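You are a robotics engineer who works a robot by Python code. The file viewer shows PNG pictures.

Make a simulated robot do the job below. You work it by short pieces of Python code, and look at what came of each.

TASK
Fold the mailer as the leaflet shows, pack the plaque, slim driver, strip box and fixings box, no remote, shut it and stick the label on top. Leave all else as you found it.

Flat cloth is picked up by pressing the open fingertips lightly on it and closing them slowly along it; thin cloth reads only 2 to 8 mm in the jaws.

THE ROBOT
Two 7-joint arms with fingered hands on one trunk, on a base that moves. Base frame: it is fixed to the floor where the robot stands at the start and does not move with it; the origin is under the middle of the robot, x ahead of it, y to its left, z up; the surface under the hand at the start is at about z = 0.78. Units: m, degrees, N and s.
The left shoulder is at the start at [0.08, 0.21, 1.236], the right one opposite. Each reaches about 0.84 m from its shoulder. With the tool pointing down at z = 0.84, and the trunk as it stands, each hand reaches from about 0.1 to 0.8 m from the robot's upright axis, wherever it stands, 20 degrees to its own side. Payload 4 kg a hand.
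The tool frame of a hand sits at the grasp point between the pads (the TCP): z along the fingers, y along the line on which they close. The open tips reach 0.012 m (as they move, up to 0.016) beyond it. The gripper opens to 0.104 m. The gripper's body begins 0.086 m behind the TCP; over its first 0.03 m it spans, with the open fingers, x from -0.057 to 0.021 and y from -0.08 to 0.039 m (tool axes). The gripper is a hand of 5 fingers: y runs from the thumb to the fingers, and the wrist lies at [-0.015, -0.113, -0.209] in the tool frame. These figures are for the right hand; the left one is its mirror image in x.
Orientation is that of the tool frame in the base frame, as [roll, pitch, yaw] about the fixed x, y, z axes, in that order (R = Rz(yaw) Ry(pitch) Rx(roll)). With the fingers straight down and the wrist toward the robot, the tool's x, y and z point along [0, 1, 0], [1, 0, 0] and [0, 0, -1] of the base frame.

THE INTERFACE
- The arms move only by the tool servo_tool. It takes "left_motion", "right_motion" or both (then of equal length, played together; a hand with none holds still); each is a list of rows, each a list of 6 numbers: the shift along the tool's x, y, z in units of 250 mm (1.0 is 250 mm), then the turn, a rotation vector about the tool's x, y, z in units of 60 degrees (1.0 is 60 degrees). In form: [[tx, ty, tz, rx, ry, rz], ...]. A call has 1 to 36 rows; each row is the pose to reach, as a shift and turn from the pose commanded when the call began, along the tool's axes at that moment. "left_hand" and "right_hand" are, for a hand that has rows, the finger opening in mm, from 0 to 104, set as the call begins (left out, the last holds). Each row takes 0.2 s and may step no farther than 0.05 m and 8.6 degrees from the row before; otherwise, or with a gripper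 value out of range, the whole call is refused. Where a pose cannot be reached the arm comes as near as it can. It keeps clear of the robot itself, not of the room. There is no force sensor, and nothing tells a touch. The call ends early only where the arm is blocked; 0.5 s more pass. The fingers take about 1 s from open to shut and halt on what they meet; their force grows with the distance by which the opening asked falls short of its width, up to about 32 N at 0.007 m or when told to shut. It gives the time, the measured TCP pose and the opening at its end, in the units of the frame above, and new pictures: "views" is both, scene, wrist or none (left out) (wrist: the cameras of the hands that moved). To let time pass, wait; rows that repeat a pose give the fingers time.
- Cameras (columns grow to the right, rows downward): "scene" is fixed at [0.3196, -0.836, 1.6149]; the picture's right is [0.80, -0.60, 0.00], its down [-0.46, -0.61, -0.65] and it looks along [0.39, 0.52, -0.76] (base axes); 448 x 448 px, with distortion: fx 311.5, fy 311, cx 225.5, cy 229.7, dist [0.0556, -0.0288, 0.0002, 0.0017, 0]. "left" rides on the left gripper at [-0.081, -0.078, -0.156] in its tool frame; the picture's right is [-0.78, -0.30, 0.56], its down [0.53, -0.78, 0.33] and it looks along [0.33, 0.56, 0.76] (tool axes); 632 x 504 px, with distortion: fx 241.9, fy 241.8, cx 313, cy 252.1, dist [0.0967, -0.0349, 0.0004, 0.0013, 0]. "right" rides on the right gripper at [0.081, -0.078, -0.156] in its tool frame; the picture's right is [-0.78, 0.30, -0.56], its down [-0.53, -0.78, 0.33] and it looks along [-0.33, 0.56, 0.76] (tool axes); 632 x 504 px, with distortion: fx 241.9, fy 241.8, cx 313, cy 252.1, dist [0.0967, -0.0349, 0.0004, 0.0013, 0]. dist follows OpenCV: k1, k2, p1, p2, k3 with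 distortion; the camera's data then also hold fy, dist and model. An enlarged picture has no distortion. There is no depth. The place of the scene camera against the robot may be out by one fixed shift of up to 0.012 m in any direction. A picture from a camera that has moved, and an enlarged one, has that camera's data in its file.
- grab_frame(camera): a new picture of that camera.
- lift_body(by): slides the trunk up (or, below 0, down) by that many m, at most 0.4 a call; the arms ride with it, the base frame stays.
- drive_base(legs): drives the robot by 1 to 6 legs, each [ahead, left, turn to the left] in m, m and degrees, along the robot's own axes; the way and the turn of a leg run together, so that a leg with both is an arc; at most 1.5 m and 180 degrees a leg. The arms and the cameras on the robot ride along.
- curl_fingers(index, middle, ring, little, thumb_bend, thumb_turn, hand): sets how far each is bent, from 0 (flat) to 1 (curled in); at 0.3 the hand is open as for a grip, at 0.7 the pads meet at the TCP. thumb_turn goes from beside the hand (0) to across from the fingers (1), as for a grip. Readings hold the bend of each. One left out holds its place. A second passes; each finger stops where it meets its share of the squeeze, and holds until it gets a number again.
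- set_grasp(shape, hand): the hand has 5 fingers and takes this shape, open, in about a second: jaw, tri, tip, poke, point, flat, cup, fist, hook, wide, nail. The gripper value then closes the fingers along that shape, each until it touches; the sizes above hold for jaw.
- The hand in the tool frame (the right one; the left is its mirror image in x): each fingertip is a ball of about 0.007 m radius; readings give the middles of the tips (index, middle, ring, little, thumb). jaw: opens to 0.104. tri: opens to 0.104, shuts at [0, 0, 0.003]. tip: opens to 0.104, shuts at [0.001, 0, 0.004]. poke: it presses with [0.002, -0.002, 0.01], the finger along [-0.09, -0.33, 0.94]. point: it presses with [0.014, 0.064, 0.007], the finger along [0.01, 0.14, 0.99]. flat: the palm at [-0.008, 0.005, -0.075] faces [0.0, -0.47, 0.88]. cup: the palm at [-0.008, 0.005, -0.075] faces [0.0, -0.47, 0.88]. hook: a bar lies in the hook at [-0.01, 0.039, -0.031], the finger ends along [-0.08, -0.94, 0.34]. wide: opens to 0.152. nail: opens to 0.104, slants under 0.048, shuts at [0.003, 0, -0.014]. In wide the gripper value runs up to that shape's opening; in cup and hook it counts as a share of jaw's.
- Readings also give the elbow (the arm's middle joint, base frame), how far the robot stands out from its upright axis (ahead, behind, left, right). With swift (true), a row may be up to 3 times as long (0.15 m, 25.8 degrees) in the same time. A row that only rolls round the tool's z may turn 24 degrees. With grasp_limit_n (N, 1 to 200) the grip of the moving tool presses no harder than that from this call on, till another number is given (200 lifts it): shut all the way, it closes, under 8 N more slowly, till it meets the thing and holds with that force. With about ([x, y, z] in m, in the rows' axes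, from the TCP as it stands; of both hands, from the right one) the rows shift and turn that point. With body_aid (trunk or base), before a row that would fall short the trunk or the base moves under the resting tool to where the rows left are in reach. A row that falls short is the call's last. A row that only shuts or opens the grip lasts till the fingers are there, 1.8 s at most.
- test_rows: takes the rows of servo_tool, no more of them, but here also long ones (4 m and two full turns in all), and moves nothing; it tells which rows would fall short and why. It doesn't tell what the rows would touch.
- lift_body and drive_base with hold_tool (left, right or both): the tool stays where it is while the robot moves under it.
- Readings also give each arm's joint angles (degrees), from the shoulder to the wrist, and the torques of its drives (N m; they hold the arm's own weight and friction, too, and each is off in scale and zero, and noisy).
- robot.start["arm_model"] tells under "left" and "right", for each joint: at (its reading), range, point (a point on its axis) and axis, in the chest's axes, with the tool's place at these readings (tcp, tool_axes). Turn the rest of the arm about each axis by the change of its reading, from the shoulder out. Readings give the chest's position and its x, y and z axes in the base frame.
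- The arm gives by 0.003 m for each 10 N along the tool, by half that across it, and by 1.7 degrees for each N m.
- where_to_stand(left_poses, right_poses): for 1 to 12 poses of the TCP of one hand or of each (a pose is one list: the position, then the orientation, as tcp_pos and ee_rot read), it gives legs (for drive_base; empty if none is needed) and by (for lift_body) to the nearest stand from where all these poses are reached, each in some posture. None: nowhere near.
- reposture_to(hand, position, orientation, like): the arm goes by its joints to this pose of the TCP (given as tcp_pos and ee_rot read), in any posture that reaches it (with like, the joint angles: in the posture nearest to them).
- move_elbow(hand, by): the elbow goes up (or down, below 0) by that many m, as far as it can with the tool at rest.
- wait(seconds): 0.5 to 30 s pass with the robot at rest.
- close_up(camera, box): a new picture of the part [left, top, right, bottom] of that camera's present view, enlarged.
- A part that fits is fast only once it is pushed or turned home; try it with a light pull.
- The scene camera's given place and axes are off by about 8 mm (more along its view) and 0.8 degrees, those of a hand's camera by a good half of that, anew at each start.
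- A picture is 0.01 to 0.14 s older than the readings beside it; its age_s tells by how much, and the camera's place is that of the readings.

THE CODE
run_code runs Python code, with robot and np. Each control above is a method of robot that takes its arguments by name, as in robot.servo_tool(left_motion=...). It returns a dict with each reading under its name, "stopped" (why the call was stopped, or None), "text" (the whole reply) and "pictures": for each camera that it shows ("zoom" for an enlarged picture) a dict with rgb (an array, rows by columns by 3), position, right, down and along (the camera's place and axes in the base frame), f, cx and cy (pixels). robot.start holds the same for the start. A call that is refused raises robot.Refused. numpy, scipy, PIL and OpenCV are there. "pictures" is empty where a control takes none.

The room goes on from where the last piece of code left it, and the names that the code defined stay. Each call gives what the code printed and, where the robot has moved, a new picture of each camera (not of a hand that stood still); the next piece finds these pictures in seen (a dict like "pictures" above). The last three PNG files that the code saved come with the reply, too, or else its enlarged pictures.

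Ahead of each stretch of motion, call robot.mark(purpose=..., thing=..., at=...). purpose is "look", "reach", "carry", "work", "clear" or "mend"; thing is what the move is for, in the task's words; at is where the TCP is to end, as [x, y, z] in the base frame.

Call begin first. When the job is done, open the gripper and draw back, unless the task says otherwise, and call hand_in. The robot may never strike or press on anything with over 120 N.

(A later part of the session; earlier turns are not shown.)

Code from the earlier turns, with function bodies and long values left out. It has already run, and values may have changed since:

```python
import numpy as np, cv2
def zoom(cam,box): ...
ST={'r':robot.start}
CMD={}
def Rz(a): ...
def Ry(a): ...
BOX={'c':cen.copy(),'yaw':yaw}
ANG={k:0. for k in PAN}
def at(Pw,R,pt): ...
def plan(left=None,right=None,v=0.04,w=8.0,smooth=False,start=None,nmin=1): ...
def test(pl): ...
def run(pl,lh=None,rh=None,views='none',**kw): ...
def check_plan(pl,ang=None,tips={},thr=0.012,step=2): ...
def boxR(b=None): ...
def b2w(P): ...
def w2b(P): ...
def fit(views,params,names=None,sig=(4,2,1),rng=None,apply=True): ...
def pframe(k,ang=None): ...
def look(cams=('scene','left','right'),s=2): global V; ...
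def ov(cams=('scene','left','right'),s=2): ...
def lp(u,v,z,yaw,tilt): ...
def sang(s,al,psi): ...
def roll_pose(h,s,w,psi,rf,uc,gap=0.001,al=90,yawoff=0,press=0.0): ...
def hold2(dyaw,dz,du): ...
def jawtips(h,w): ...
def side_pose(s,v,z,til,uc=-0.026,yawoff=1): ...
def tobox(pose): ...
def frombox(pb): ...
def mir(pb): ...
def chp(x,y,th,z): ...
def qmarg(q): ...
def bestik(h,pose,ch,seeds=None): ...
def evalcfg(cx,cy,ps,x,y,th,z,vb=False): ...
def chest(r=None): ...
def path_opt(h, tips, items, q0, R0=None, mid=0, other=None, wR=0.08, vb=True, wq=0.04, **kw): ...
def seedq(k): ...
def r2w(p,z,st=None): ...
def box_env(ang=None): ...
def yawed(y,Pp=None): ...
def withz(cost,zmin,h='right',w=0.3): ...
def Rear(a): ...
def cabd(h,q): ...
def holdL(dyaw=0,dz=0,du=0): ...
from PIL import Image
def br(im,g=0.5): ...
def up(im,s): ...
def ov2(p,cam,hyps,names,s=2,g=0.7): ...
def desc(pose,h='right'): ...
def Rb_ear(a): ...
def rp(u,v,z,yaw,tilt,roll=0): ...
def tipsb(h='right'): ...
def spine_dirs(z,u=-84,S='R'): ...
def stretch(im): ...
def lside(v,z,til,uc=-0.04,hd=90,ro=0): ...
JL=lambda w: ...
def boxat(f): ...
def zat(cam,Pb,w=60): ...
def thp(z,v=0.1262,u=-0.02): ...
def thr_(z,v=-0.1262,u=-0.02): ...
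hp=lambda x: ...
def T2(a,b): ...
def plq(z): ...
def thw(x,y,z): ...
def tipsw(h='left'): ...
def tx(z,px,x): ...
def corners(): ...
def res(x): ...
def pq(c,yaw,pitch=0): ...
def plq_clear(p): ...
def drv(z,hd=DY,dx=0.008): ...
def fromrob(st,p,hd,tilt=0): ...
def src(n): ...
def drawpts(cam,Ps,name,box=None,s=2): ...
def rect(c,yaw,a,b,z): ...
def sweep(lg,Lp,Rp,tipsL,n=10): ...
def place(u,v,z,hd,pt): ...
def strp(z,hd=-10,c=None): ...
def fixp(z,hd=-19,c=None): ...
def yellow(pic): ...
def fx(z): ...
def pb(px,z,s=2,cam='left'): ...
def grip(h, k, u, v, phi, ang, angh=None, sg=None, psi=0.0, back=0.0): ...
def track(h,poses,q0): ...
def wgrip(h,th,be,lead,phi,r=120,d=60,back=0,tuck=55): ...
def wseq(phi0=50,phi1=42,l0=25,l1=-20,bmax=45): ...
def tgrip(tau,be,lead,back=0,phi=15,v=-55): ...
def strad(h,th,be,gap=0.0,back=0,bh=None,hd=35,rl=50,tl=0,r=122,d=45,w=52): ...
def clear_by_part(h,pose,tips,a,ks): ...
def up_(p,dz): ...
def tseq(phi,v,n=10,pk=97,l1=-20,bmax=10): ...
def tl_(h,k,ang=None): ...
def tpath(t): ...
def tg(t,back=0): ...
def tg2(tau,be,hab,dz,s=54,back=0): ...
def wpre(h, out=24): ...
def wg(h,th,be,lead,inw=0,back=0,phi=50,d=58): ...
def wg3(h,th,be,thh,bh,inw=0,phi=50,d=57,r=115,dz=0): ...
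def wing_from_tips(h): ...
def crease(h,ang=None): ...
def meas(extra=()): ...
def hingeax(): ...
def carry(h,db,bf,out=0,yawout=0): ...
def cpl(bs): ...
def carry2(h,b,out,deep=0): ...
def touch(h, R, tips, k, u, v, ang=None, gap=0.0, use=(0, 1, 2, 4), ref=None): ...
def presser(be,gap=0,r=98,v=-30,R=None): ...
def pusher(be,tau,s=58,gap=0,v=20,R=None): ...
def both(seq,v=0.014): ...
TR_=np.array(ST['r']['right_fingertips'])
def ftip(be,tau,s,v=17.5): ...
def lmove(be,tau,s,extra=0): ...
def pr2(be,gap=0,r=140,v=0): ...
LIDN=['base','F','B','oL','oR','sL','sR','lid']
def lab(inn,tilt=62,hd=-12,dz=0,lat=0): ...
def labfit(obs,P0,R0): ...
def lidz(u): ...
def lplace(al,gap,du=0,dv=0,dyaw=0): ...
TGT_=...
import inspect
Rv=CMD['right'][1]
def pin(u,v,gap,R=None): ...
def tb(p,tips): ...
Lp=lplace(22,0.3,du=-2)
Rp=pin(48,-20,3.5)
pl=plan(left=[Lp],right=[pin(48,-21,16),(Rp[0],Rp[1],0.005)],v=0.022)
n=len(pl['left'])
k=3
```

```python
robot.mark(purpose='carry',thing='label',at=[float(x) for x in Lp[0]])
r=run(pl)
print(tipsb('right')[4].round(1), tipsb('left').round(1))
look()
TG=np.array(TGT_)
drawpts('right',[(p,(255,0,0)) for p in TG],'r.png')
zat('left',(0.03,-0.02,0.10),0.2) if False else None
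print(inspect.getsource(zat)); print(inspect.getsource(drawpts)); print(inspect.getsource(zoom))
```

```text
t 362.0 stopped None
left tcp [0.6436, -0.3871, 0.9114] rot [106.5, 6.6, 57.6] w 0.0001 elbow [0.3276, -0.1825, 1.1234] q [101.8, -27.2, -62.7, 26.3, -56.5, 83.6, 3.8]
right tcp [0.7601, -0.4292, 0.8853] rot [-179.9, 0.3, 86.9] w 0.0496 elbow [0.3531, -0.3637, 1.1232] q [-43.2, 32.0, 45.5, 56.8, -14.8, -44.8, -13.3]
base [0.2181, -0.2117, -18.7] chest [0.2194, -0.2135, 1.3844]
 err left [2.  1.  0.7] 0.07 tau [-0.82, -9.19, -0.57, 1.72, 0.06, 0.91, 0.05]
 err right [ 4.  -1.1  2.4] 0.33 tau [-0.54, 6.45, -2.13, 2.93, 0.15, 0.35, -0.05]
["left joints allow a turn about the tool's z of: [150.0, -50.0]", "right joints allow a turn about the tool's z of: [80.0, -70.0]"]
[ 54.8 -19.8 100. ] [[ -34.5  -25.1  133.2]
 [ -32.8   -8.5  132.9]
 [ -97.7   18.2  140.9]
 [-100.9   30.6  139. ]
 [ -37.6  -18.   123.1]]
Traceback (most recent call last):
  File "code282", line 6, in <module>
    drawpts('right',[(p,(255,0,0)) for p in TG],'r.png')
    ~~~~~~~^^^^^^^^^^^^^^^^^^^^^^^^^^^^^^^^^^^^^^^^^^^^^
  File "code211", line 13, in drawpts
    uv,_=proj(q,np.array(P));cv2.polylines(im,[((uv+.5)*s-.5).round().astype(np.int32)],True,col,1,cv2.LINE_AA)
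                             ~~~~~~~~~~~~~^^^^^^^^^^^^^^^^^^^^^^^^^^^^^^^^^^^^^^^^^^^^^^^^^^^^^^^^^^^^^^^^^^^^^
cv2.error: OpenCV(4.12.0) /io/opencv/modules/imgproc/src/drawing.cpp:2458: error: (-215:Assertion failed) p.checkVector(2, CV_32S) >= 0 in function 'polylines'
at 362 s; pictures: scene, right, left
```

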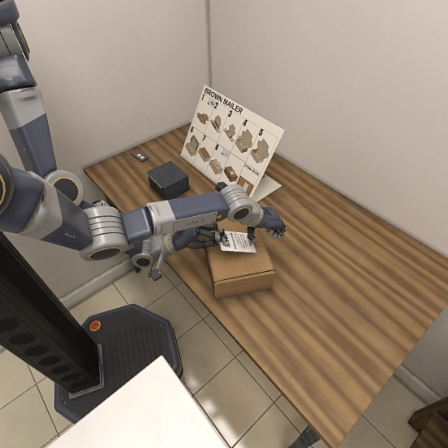

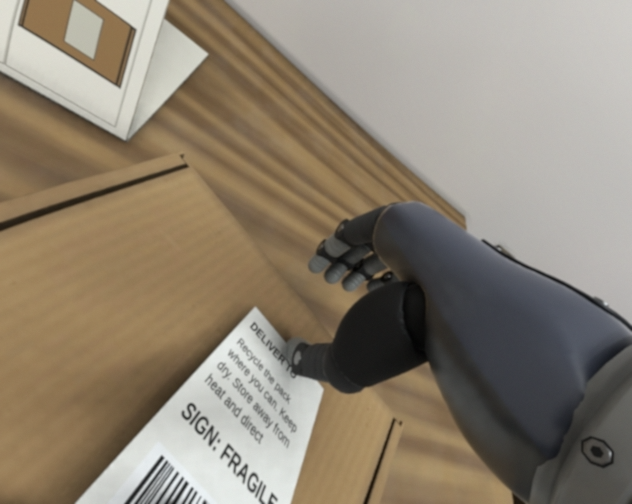

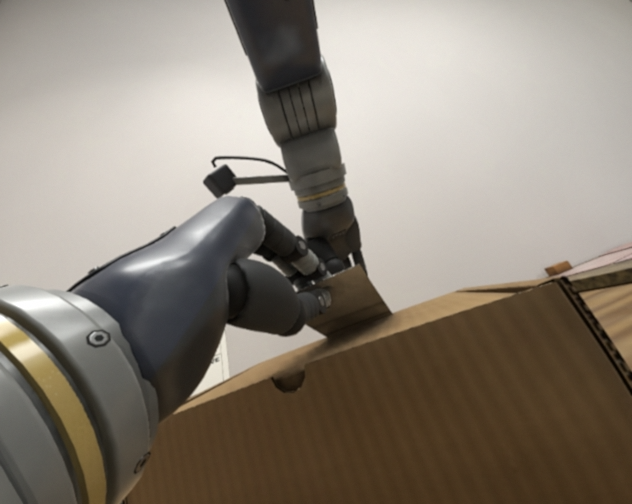

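```python
drawpts('right',[(TGT_,(255,0,0))],'r.png')
zoom('right',[220,280,360,400])
zoom('left',[280,240,420,360])
```

```text
at 362 s; pictures: r.png
```

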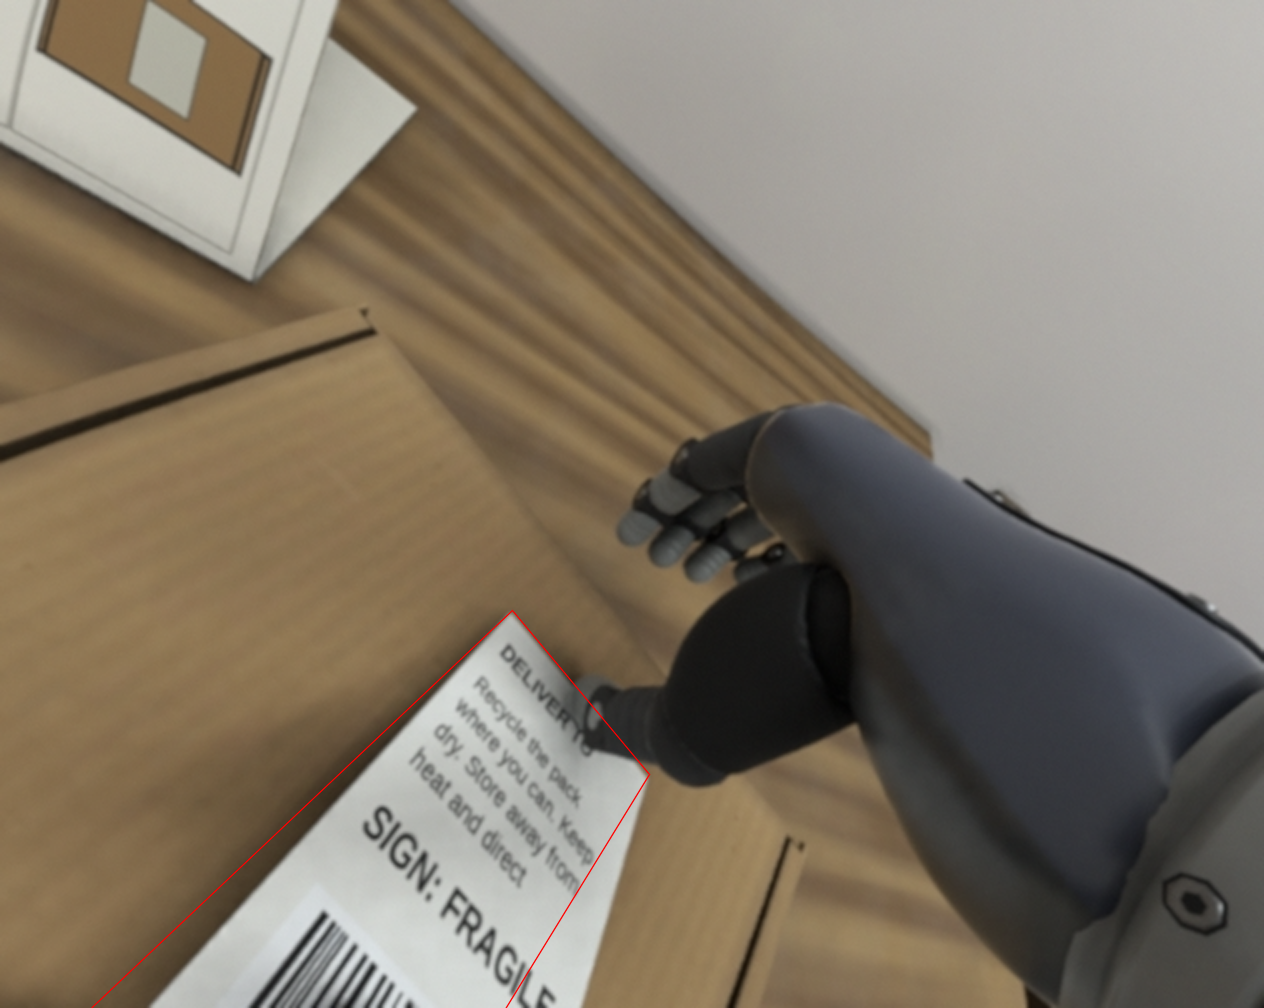

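```python
z1=zoom('right',[230,290,350,400])
z2=zoom('left',[290,250,410,350])
z3=zoom('scene',[205,205,295,285])
print(tl_('right','lid')[4], tipsb('right')[4])
```

```text
[207.9 -19.8 -13.2] [ 54.8327 -19.7683  99.9599]
at 362 s; pictures: 1097_zoom.png, 1098_zoom.png, 1099_zoom.png
```

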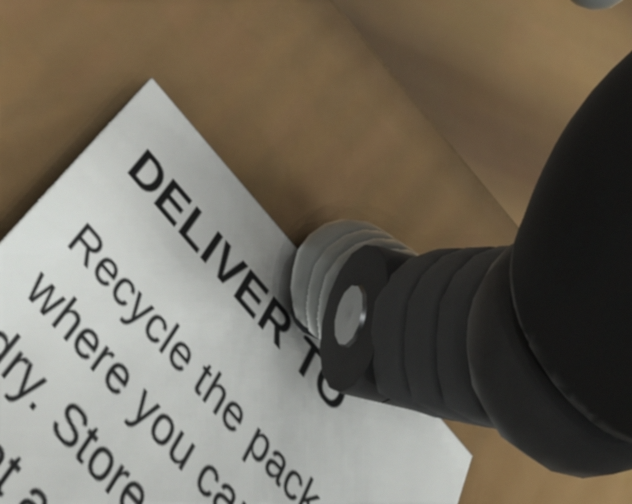

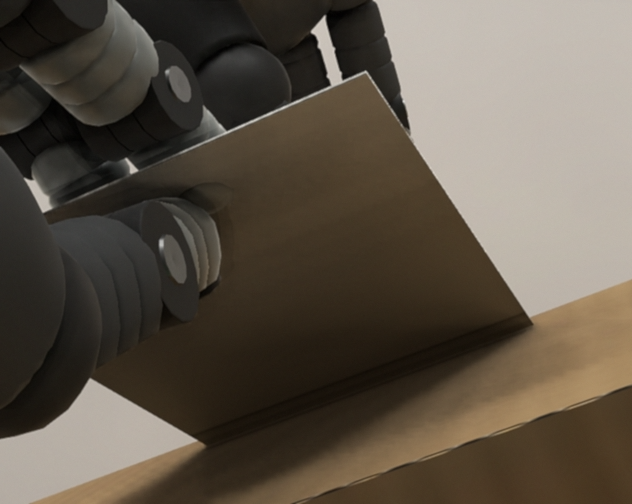

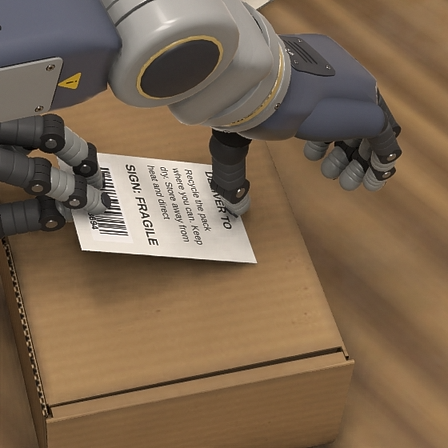

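```python
def sh(p,d,sp=None,R=None):
    o=(p[0]+boxR()@np.array(d)/1e3,p[1] if R is None else R)
    return o+(sp,) if sp else o
L0=CMD['left']
Lw=[sh(L0,(-20,0,-2),0.008),sh(L0,(-40,4,0),0.012),sh(L0,(-75,45,30),0.03),sh(L0,(-95,150,70),0.04)]
pl=plan(left=Lw)
n=len(pl['left']);R0=CMD['right'];R1=pin(46.5,-20,-0.5)
pl['right']=[(R0[0]+(R1[0]-R0[0])*min(1,(i+1)/4),R0[1]) for i in range(n)]
print(n);test(pl)
TLo=np.array(ST['r']['left_fingertips']).copy();TLo[:2,1]+=0.006;TLo[4,1]-=0.006
check_plan(pl,tips={'left':TLo,'right':TR_},step=1)
```

```text
10
every row is in reach
left fingertips at the last pose, as now bent (base frame): [[0.618, -0.22, 0.984], [0.627, -0.206, 0.985], [0.579, -0.155, 0.992], [0.581, -0.142, 0.992], [0.618, -0.212, 0.974]]
right fingertips at the last pose, as now bent (base frame): [[0.789, -0.423, 0.874], [0.788, -0.44, 0.874], [0.787, -0.456, 0.878], [0.789, -0.472, 0.89], [0.723, -0.427, 0.875]]
0 l q[99, -28, -60, 28, -57, 84, 4] el[0.32, -0.18, 1.12]; r q[-43, 31, 46, 57, -14, -44, -14] el[0.35, -0.36, 1.12]; r.th1-lid 2; LR arm-arm 49
1 l q[97, -28, -58, 28, -56, 84, 4] el[0.31, -0.18, 1.12]; r q[-43, 31, 46, 57, -14, -44, -14] el[0.35, -0.36, 1.12]; r.th1-lid 1; LR arm-arm 51
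2 l q[94, -28, -55, 30, -56, 85, 5] el[0.31, -0.18, 1.12]; r q[-43, 31, 46, 57, -14, -44, -14] el[0.35, -0.36, 1.12]; r.th1-lid 0; LR arm-arm 54
3 l q[90, -28, -51, 32, -56, 85, 6] el[0.3, -0.18, 1.13]; r q[-43, 31, 46, 56, -14, -44, -14] el[0.35, -0.36, 1.12]; r.th1-lid -1; LR arm-arm 58
4 l q[83, -29, -46, 38, -55, 84, 8] el[0.28, -0.18, 1.13]; r q[-43, 31, 46, 56, -14, -44, -14] el[0.35, -0.36, 1.12]; r.th1-lid -1; LR arm-arm 66
5 l q[74, -31, -38, 47, -55, 83, 13] el[0.25, -0.17, 1.14]; r q[-43, 31, 46, 56, -14, -44, -14] el[0.35, -0.36, 1.12]; r.th1-lid -1; LR mid0-cam 78
6 l q[68, -33, -31, 55, -55, 82, 18] el[0.24, -0.17, 1.14]; r q[-43, 31, 46, 56, -14, -44, -14] el[0.35, -0.36, 1.12]; r.th1-lid -1; LR mid1-cam 79
7 l q[64, -33, -26, 62, -55, 81, 24] el[0.23, -0.16, 1.14]; r q[-43, 31, 46, 56, -14, -44, -14] el[0.35, -0.36, 1.12]; r.th1-lid -1; LR mid1-cam 81
8 l q[61, -33, -21, 67, -56, 81, 31] el[0.22, -0.15, 1.14]; r q[-43, 31, 46, 56, -14, -44, -14] el[0.35, -0.36, 1.12]; r.th1-lid -1; LR mid1-cam 93
9 l q[58, -32, -16, 72, -57, 81, 37] el[0.22, -0.15, 1.14]; r q[-43, 31, 46, 56, -14, -44, -14] el[0.35, -0.36, 1.12]; r.th1-lid -1; LR idx2-cam 108
at 362 s; pictures: scene
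```

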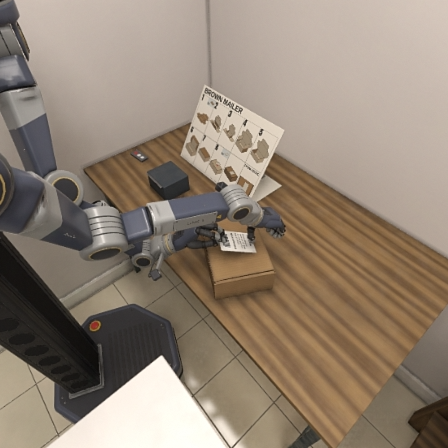

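```python
Lw=[sh(L0,(-20,0,-2),0.008),sh(L0,(-42,4,0),0.012)]
pl=plan(left=Lw);n=len(pl['left'])
pl['right']=[(R0[0]+(R1[0]-R0[0])*min(1,(i+1)/n),R0[1]) for i in range(n)]
robot.mark(purpose='clear',thing='label',at=[float(x) for x in Lw[-1][0]])
r=run({'left':[CMD['left']]},lh=13)
r=run(pl)
print(tipsb('right')[4].round(1), tipsb('left').round(1))
look()
drawpts('right',[(TGT_,(255,0,0))],'r.png')
drawpts('left',[(TGT_,(255,0,0))],'l.png')
z3=zoom('scene',[195,205,295,295]);Image.fromarray(z3['rgb']).save('s.png')
```

```text
t 363.5 stopped None
left tcp [0.6434, -0.3869, 0.9119] rot [106.4, 6.6, 57.6] w 0.0146 elbow [0.3228, -0.1837, 1.1218] q [101.3, -27.3, -62.3, 26.7, -56.4, 83.5, 4.0]
right tcp [0.7596, -0.4301, 0.8847] rot [180.0, 0.3, 86.9] w 0.0501 elbow [0.3518, -0.3637, 1.1239] q [-43.2, 31.9, 45.5, 56.8, -14.7, -44.6, -13.4]
base [0.2181, -0.2117, -18.7] chest [0.2197, -0.2136, 1.3843]
 err left [1.8 1.2 1.2] 0.12 tau [-0.42, -8.26, -0.82, 1.76, -0.06, 0.96, 0.0]
["left joints allow a turn about the tool's z of: [150.0, -50.0]"]
t 365.2 stopped None
left tcp [0.6064, -0.3658, 0.91] rot [106.4, 6.6, 57.6] w 0.0129 elbow [0.2864, -0.173, 1.1263] q [85.9, -27.8, -49.8, 33.7, -53.9, 85.0, 6.1]
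right tcp [0.7587, -0.4278, 0.8821] rot [-179.8, 0.3, 86.9] w 0.0508 elbow [0.3518, -0.3637, 1.1239] q [-43.1, 32.0, 45.5, 56.2, -14.8, -44.3, -13.2]
base [0.218, -0.2117, -18.7] chest [0.2189, -0.2133, 1.3845]
 err left [ 1.4  1.4 -0.7] 0.12 tau [-0.22, -6.74, -0.72, 1.65, 0.11, 0.93, -0.04]
 err right [ 4.  -0.3  3.2] 0.37 tau [-0.74, 5.69, -1.89, 2.23, 0.11, 0.15, -0.04]
["left joints allow a turn about the tool's z of: [150.0, -60.0]", "right joints allow a turn about the tool's z of: [80.0, -70.0]"]
[ 50.5 -18.2  96.5] [[ -74.1  -22.   140.6]
 [ -72.5   -3.7  137. ]
 [-132.3   20.5  133.2]
 [-137.    32.2  133. ]
 [ -83.   -14.6  112.4]]
at 365 s; pictures: scene, right, left, r.png, l.png, s.png
```

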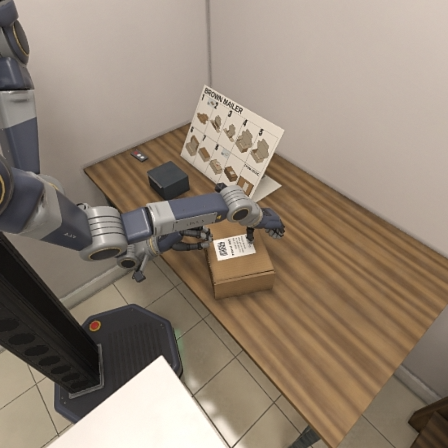

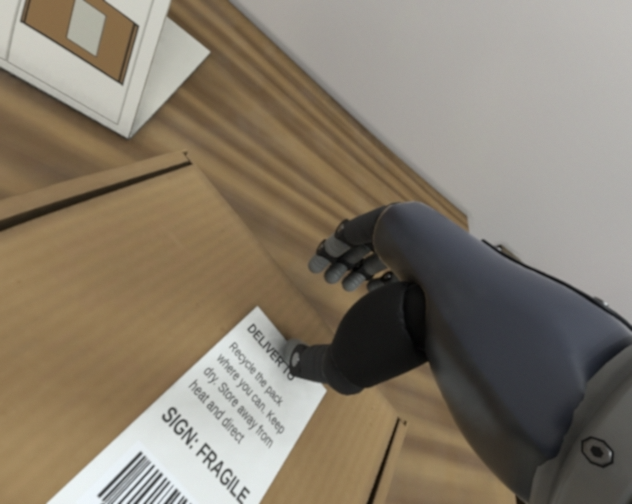

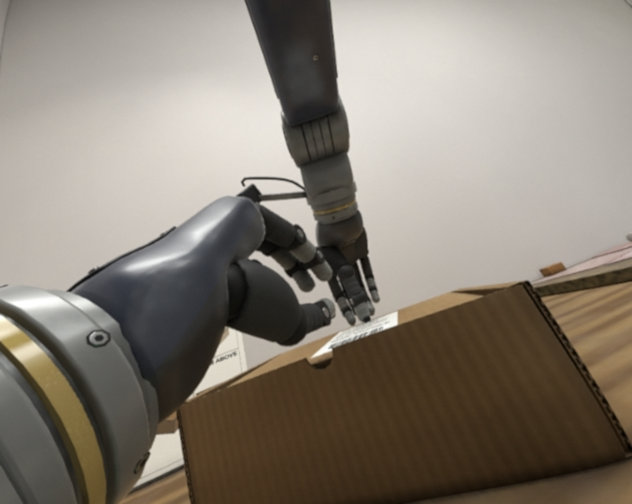

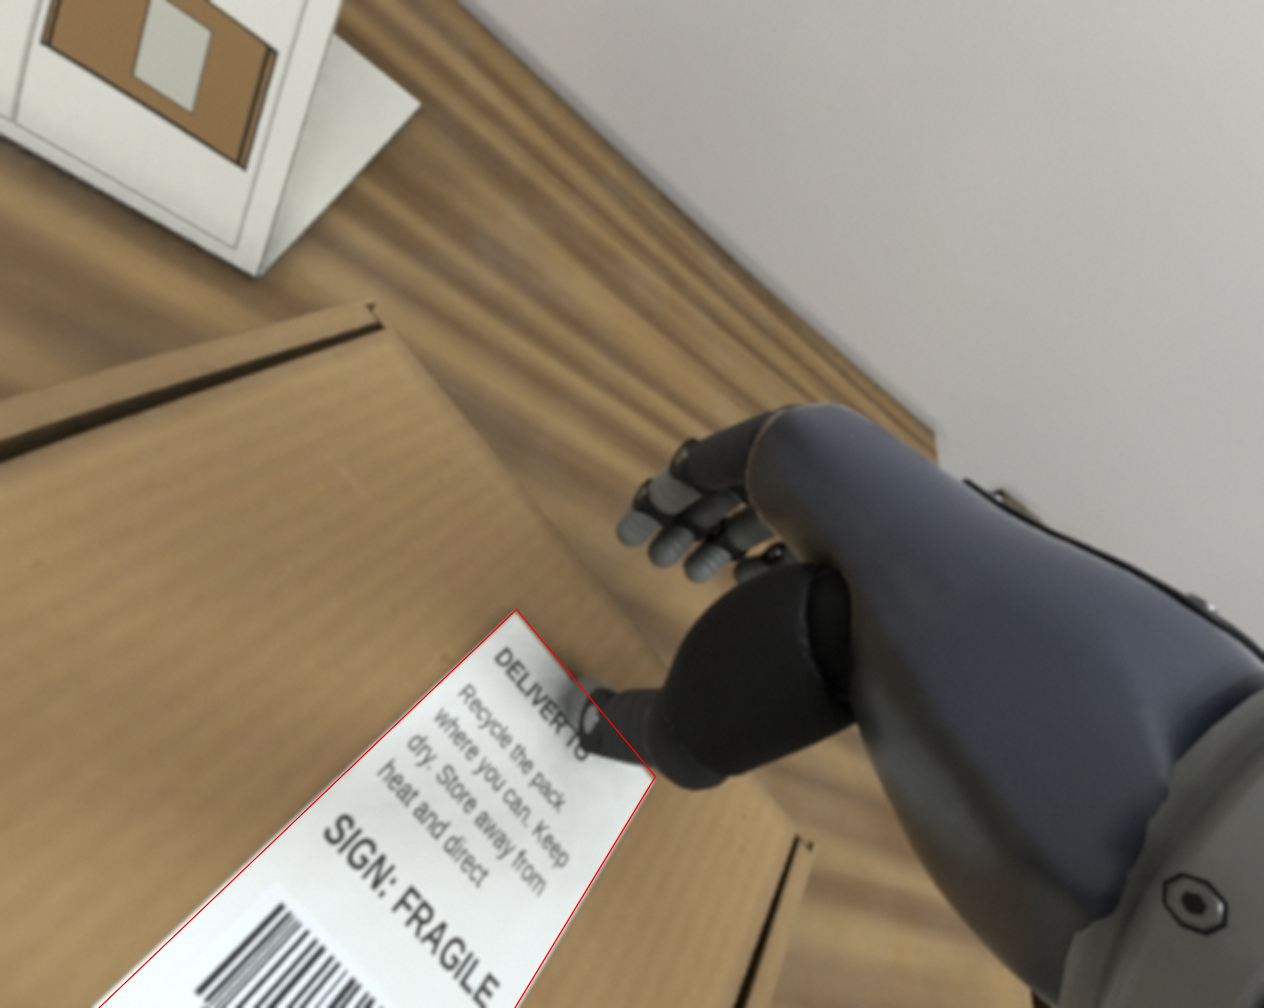

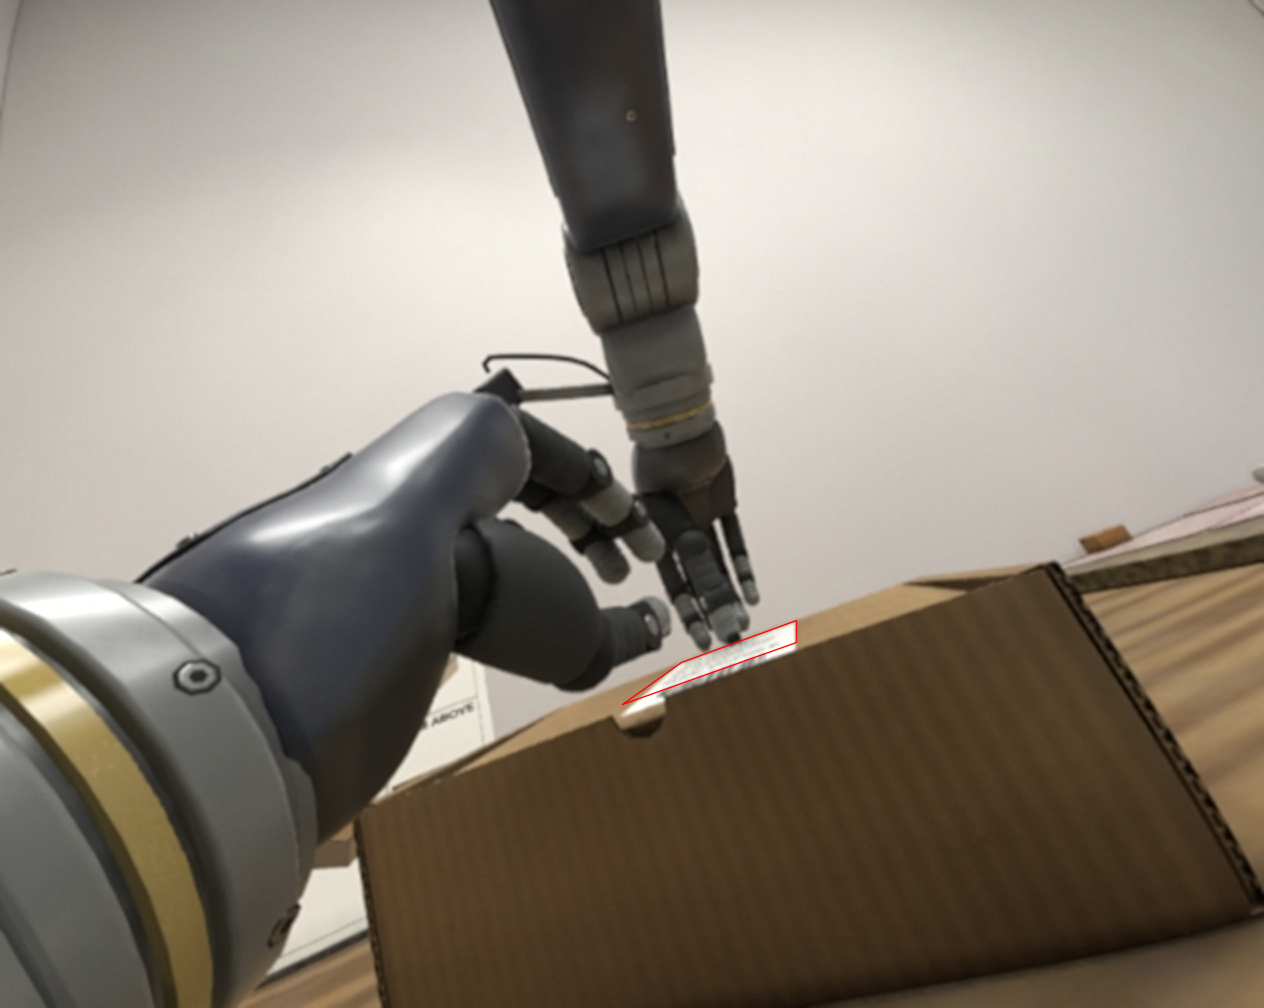

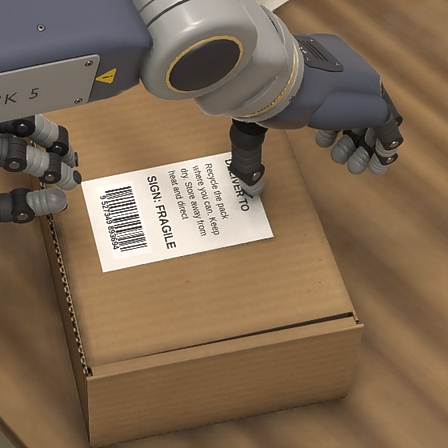

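```python
print(ANG)
res=fit([(V[c],c) for c in V],['x','y','yaw','lid'],names=LIDN,sig=(2,1),apply=False)
print(res)
z1=zoom('left',[280,280,440,400])
z2=zoom('scene',[200,235,260,300])
z3=zoom('right',[0,120,220,290])
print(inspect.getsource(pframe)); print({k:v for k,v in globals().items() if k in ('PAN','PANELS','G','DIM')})
```

```text
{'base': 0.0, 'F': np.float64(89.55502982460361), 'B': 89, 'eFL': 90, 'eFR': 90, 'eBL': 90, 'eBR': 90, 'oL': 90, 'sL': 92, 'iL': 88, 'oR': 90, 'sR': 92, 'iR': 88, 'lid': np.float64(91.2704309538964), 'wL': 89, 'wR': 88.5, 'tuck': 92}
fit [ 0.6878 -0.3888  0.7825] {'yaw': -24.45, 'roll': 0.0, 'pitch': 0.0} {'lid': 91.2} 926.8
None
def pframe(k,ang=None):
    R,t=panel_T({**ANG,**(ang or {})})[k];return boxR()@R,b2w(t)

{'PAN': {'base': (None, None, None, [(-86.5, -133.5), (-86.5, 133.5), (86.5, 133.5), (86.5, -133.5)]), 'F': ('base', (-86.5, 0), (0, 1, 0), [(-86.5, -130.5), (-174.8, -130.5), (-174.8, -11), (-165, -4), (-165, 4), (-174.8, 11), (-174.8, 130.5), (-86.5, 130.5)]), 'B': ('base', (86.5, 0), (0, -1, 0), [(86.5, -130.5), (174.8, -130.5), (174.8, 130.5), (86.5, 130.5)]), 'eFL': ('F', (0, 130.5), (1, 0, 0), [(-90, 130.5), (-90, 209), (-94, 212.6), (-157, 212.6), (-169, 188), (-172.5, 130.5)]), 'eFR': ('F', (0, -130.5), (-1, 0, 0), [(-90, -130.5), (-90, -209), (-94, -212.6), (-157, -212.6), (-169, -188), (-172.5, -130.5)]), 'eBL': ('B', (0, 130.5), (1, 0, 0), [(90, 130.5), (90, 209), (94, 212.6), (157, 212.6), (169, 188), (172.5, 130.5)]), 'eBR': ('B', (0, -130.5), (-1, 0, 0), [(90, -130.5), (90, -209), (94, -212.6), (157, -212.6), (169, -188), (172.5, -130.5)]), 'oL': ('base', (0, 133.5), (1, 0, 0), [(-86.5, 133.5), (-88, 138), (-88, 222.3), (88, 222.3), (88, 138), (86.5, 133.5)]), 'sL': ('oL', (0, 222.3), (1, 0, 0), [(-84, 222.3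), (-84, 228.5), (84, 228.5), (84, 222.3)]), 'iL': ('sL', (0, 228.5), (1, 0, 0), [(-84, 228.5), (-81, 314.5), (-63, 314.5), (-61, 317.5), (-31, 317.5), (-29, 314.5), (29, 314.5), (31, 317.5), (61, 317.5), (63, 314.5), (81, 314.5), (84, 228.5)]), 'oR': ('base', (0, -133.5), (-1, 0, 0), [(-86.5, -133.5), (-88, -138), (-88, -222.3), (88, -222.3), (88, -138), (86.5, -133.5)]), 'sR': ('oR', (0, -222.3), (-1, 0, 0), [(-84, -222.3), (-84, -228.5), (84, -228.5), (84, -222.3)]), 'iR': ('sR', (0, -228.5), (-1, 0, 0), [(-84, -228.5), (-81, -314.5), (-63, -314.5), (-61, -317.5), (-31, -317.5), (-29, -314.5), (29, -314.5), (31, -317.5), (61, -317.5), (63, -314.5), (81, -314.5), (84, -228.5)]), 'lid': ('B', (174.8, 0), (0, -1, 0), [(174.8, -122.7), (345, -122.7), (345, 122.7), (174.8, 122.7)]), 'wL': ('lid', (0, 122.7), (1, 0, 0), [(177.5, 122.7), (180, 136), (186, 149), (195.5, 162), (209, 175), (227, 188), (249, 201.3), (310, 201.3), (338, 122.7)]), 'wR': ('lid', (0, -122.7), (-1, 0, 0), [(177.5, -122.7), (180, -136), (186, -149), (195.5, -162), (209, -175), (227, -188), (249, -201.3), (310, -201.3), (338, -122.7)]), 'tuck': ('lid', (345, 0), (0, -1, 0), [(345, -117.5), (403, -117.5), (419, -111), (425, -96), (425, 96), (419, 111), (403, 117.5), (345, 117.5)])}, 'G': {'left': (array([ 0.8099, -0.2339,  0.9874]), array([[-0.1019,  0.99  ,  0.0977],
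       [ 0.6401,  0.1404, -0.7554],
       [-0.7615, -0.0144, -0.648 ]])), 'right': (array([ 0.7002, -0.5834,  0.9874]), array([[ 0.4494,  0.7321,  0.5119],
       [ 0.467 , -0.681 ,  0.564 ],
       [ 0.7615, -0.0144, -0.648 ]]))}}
at 365 s; pictures: 1109_zoom.png, 1110_zoom.png, 1111_zoom.png
```

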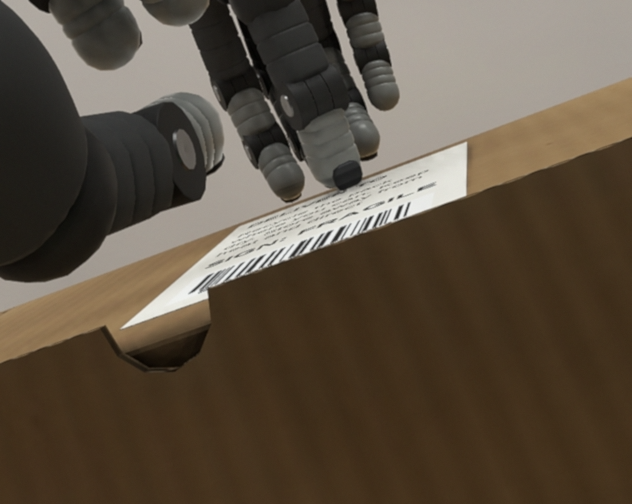

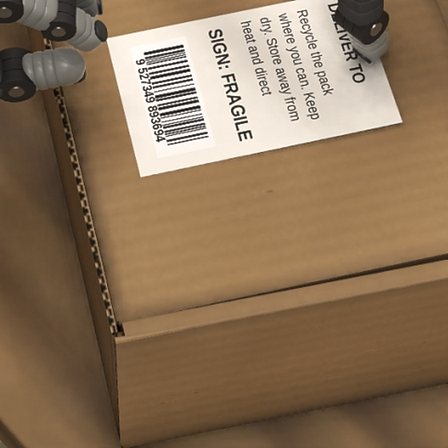

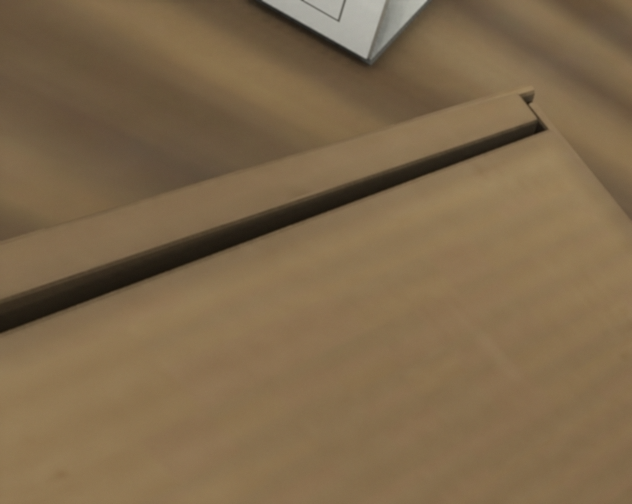

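```python
RD=np.array([[0,1,0],[1,0,0],[0,0,-1.]])
def rp(u,v,ztip,th=-2.0,sp=None,yaw=0):
    R=Rz(BOX['yaw'])@Ry(th)@Rz(yaw)@RD
    p=at(b2w(np.array([u,v,ztip])/1e3),R,np.array([0,0,0.004]))
    return (p[0],p[1],sp) if sp else (p[0],p[1])
print(tb(rp(0,-19,95),jawtips('right',80)).round(1)); print(tb(rp(0,-19,95),jawtips('right',14)).round(1))
R0=CMD['right'];L1=CMD['left']
Rw=[sh(R0,(-3,0,14),0.012),rp(18,-21,114,yaw=8),rp(-1,-18,106),rp(-1,-18,88.5,sp=0.007)]
plR=plan(right=Rw,v=0.03,w=7)
Lw=[sh(L1,(-28,40,28)),sh(L1,(-55,170,80))]
plL=plan(left=Lw,v=0.04,nmin=len(plR['right']))
print(len(plR['right']),len(plL['left']))
plL=plan(left=Lw,v=0.04)
n=len(plR['right'])
pl={'right':plR['right'],'left':plL['left']+[plL['left'][-1]]*(n-len(plL['left']))}
test(pl)
check_plan(pl,tips={'left':TLo,'right':jawtips('right',14)},step=1)
```

```text
[[ 46.9 -13.   97.4]
 [ 47.  -30.   96.6]
 [ 47.8 -46.8 100.7]
 [ 45.4 -61.8 118. ]
 [-48.  -19.   95.1]]
[[ 14.  -13.   95.6]
 [ 14.  -30.   95.5]
 [ 14.9 -46.1  99.5]
 [ 15.7 -61.1 112.5]
 [-15.  -19.   95.6]]
7 7
every row is in reach
left fingertips at the last pose, as now bent (base frame): [[0.629, -0.199, 1.003], [0.638, -0.184, 1.001], [0.594, -0.137, 0.997], [0.594, -0.124, 0.996], [0.625, -0.189, 0.976]]
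right fingertips at the last pose, as now bent (base frame): [[0.71, -0.411, 0.871], [0.703, -0.426, 0.871], [0.697, -0.441, 0.876], [0.692, -0.457, 0.888], [0.648, -0.388, 0.87]]
0 l q[72, -31, -38, 48, -52, 82, 13] el[0.25, -0.17, 1.13]; r q[-44, 31, 46, 59, -14, -46, -13] el[0.35, -0.36, 1.12]; r.idx2-B 9; r.idx2-lid 10; LR mid0-cam 83
1 l q[65, -32, -30, 57, -53, 80, 20] el[0.23, -0.16, 1.14]; r q[-51, 26, 48, 67, -17, -48, -3] el[0.32, -0.36, 1.11]; LR mid0-cam 69
2 l q[61, -32, -24, 65, -53, 79, 27] el[0.22, -0.15, 1.14]; r q[-60, 20, 50, 74, -23, -50, 12] el[0.28, -0.37, 1.1]; LR mid0-cam 60
3 l q[57, -32, -18, 70, -54, 79, 34] el[0.22, -0.14, 1.14]; r q[-67, 17, 51, 76, -30, -52, 27] el[0.26, -0.37, 1.09]; LR idx1-cam 60
4 l q[55, -31, -12, 75, -55, 79, 40] el[0.22, -0.14, 1.14]; r q[-69, 17, 51, 76, -33, -52, 33] el[0.26, -0.37, 1.09]; r.th1-lid 9; LR idx1-cam 71
5 l q[55, -31, -12, 75, -55, 79, 40] el[0.22, -0.14, 1.14]; r q[-69, 17, 51, 74, -34, -51, 34] el[0.26, -0.37, 1.09]; r.th1-lid 2; LR idx2-cam 68
6 l q[55, -31, -12, 75, -55, 79, 40] el[0.22, -0.14, 1.14]; r q[-69, 17, 51, 73, -34, -50, 35] el[0.26, -0.37, 1.09]; r.th1-lid -5; LR idx2-cam 65
at 365 s; pictures: scene
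```

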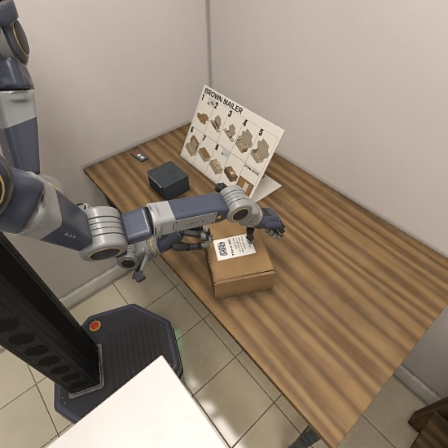

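```python
Rw=[sh(R0,(-2,0,16),0.016),rp(10,-21,117,yaw=8),rp(-15,-18,105),rp(-15,-18,88.5,sp=0.007)]
plR=plan(right=Rw,v=0.03,w=7)
Lw=[sh(L1,(-28,40,28)),sh(L1,(-65,200,80))]
n=len(plR['right'])
plL=plan(left=Lw,v=0.04,nmin=n)
pl={'right':plR['right'],'left':plL['left']}
print(n,len(pl['left']))
t=test(pl)
check_plan(pl,tips={'left':TLo,'right':TR_},step=1)
assert 'every row is in reach' in t['text'] and len(pl['left'])==n
robot.mark(purpose='work',thing='label',at=[float(x) for x in Rw[-1][0]])
r=run(pl)
print(tipsb('right').round(1))
look()
drawpts('right',[(TGT_,(255,0,0))],'r.png')
z3=zoom('scene',[195,205,295,295]);Image.fromarray(z3['rgb']).save('s.png')
```

```text
7 7
every row is in reach
left fingertips at the last pose, as now bent (base frame): [[0.632, -0.168, 1.003], [0.641, -0.153, 1.001], [0.597, -0.106, 0.997], [0.597, -0.093, 0.996], [0.628, -0.158, 0.976]]
right fingertips at the last pose, as now bent (base frame): [[0.698, -0.405, 0.871], [0.691, -0.421, 0.871], [0.684, -0.435, 0.876], [0.68, -0.451, 0.888], [0.635, -0.383, 0.87]]
0 l q[74, -30, -40, 46, -53, 82, 12] el[0.26, -0.17, 1.13]; r q[-44, 31, 46, 60, -14, -47, -13] el[0.35, -0.36, 1.12]; LR arm-arm 79
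1 l q[67, -32, -32, 54, -53, 81, 18] el[0.24, -0.16, 1.14]; r q[-52, 25, 48, 68, -18, -48, -2] el[0.31, -0.36, 1.11]; LR mid0-cam 69
2 l q[63, -32, -27, 60, -53, 80, 23] el[0.23, -0.16, 1.14]; r q[-61, 19, 49, 75, -22, -50, 12] el[0.28, -0.37, 1.1]; LR mid0-cam 56
3 l q[60, -32, -22, 65, -54, 80, 29] el[0.23, -0.15, 1.14]; r q[-69, 15, 51, 78, -29, -53, 27] el[0.26, -0.38, 1.09]; LR mid0-cam 50
4 l q[58, -31, -17, 69, -55, 80, 34] el[0.22, -0.14, 1.14]; r q[-72, 14, 51, 78, -33, -54, 37] el[0.25, -0.38, 1.09]; r.th1-lid 8; LR idx1-cam 53
5 l q[56, -30, -12, 72, -56, 81, 39] el[0.22, -0.14, 1.13]; r q[-72, 14, 51, 77, -33, -53, 37] el[0.25, -0.38, 1.09]; r.th1-lid 1; LR idx1-cam 67
6 l q[54, -28, -7, 75, -56, 82, 45] el[0.23, -0.13, 1.13]; r q[-72, 14, 51, 75, -33, -51, 38] el[0.25, -0.38, 1.09]; r.th1-lid -6; LR idx2-cam 89
t 367.8 stopped None
left tcp [0.6293, -0.1544, 0.9906] rot [106.4, 6.6, 57.6] w 0.0129 elbow [0.2405, -0.146, 1.1324] q [61.1, -28.3, -8.4, 74.7, -61.1, 84.9, 47.1]
right tcp [0.6671, -0.3959, 0.8783] rot [177.6, 0.1, 65.9] w 0.0507 elbow [0.252, -0.3804, 1.0926] q [-71.0, 13.8, 49.4, 75.7, -33.7, -51.5, 38.0]
base [0.218, -0.2117, -18.7] chest [0.2172, -0.2132, 1.3847]
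 err right [2.8 1.6 3.3] 0.47 tau [-0.53, 3.16, -1.53, 2.24, 0.12, 0.27, -0.07]
 err left [ 1.1  3.7 -0.1] 0.12 tau [-0.31, -2.32, 0.01, 4.1, 1.1, 0.66, 0.02]
["left joints allow a turn about the tool's z of: [180.0, -20.0]", "right joints allow a turn about the tool's z of: [110.0, -150.0]"]
[[ 17.9  -8.9  93. ]
 [ 19.8 -26.5  92.6]
 [ 19.  -43.4  97.4]
 [ 21.5 -58.6 108.8]
 [-46.1 -15.6  91.7]]
at 368 s; pictures: scene, right, left, r.png, s.png
```

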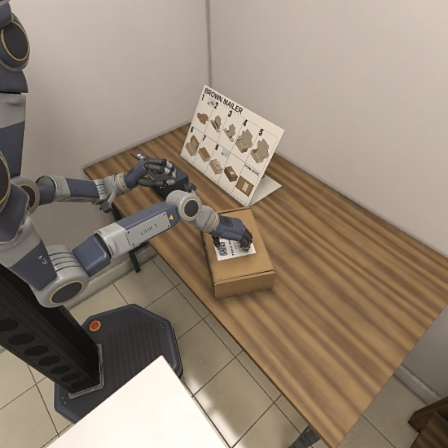

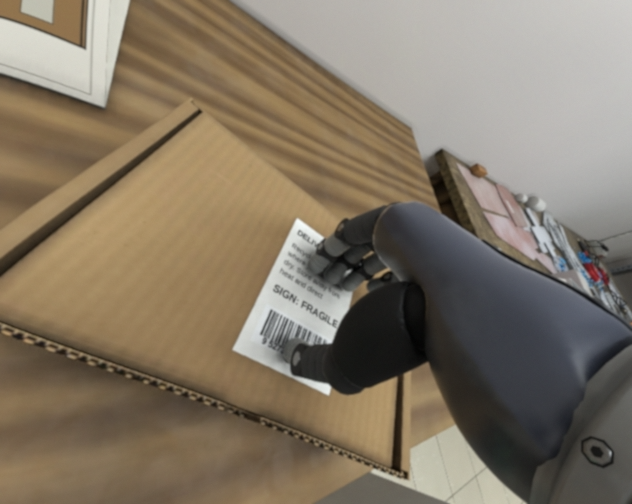

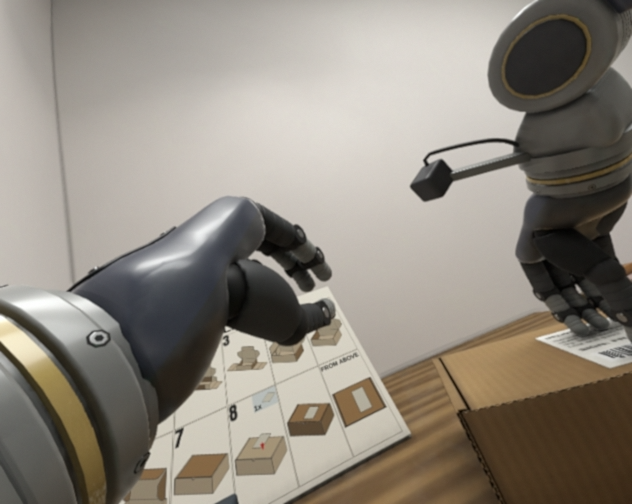

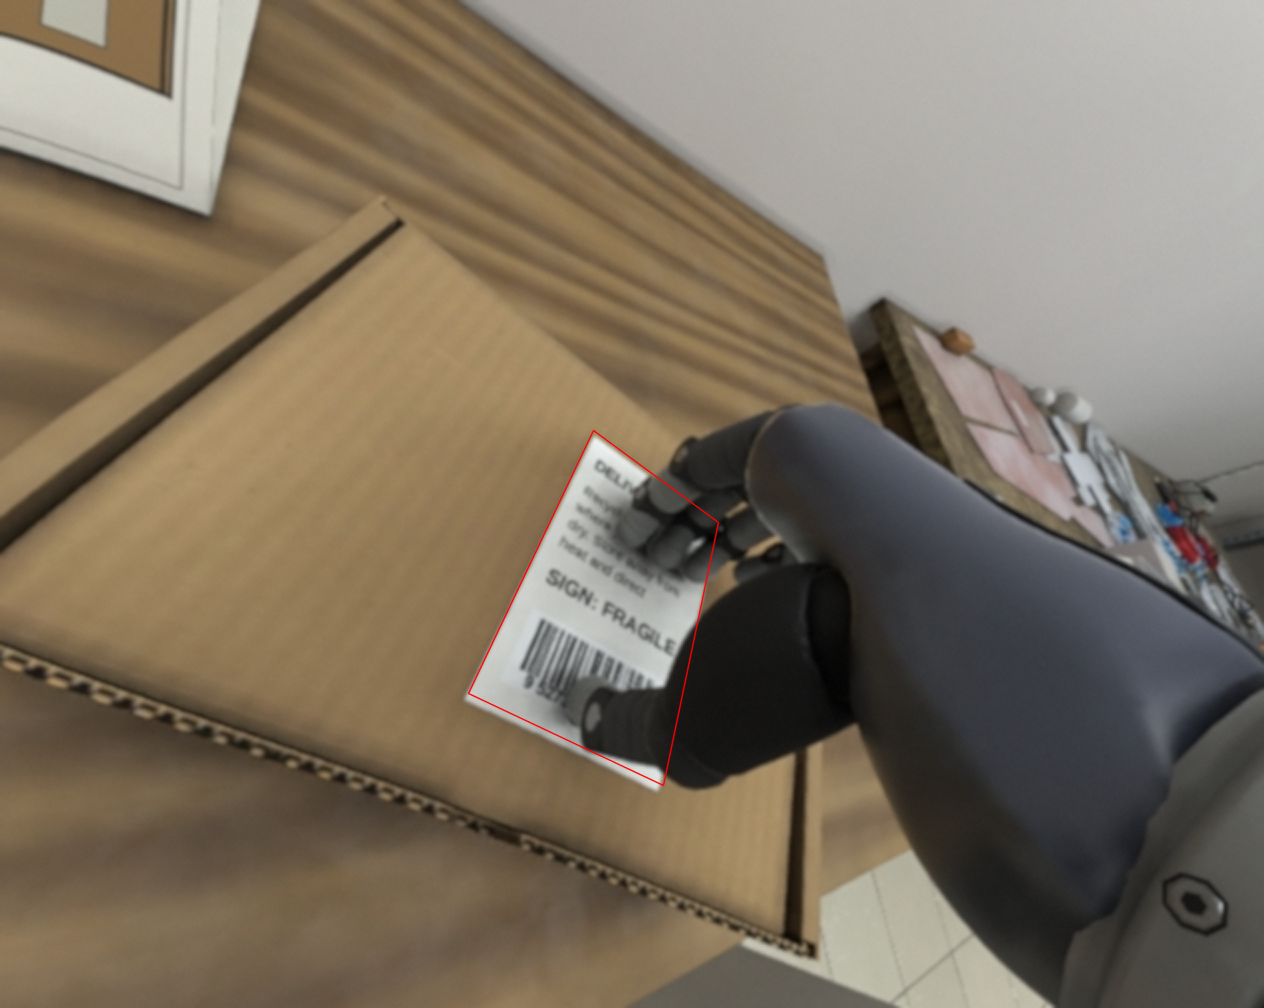

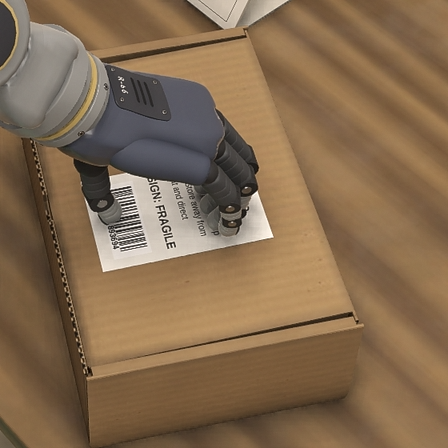

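```python
z1=zoom('left',[215,350,405,490])
z2=zoom('right',[220,200,400,410])
z3=zoom('left',[430,300,632,460])
fit([(V[c],c) for c in V],['x','y','yaw','lid'],names=LIDN,sig=(2,1),apply=False)
print(r['right_joint torques'], r['right_fingertips'])
```

```text
fit [ 0.6879 -0.3896  0.7825] {'yaw': -26.27, 'roll': 0.0, 'pitch': 0.0} {'lid': 91.7} 1079.3
[-0.53, 3.16, -1.53, 2.24, 0.12, 0.27, -0.07] [[0.0064, 0.031, 0.0041], [-0.0112, 0.0328, 0.0046], [-0.0281, 0.0322, -0.0002], [-0.0434, 0.0351, -0.0115], [-0.0001, -0.033, 0.0027]]
at 368 s; pictures: 1121_zoom.png, 1122_zoom.png, 1123_zoom.png
```

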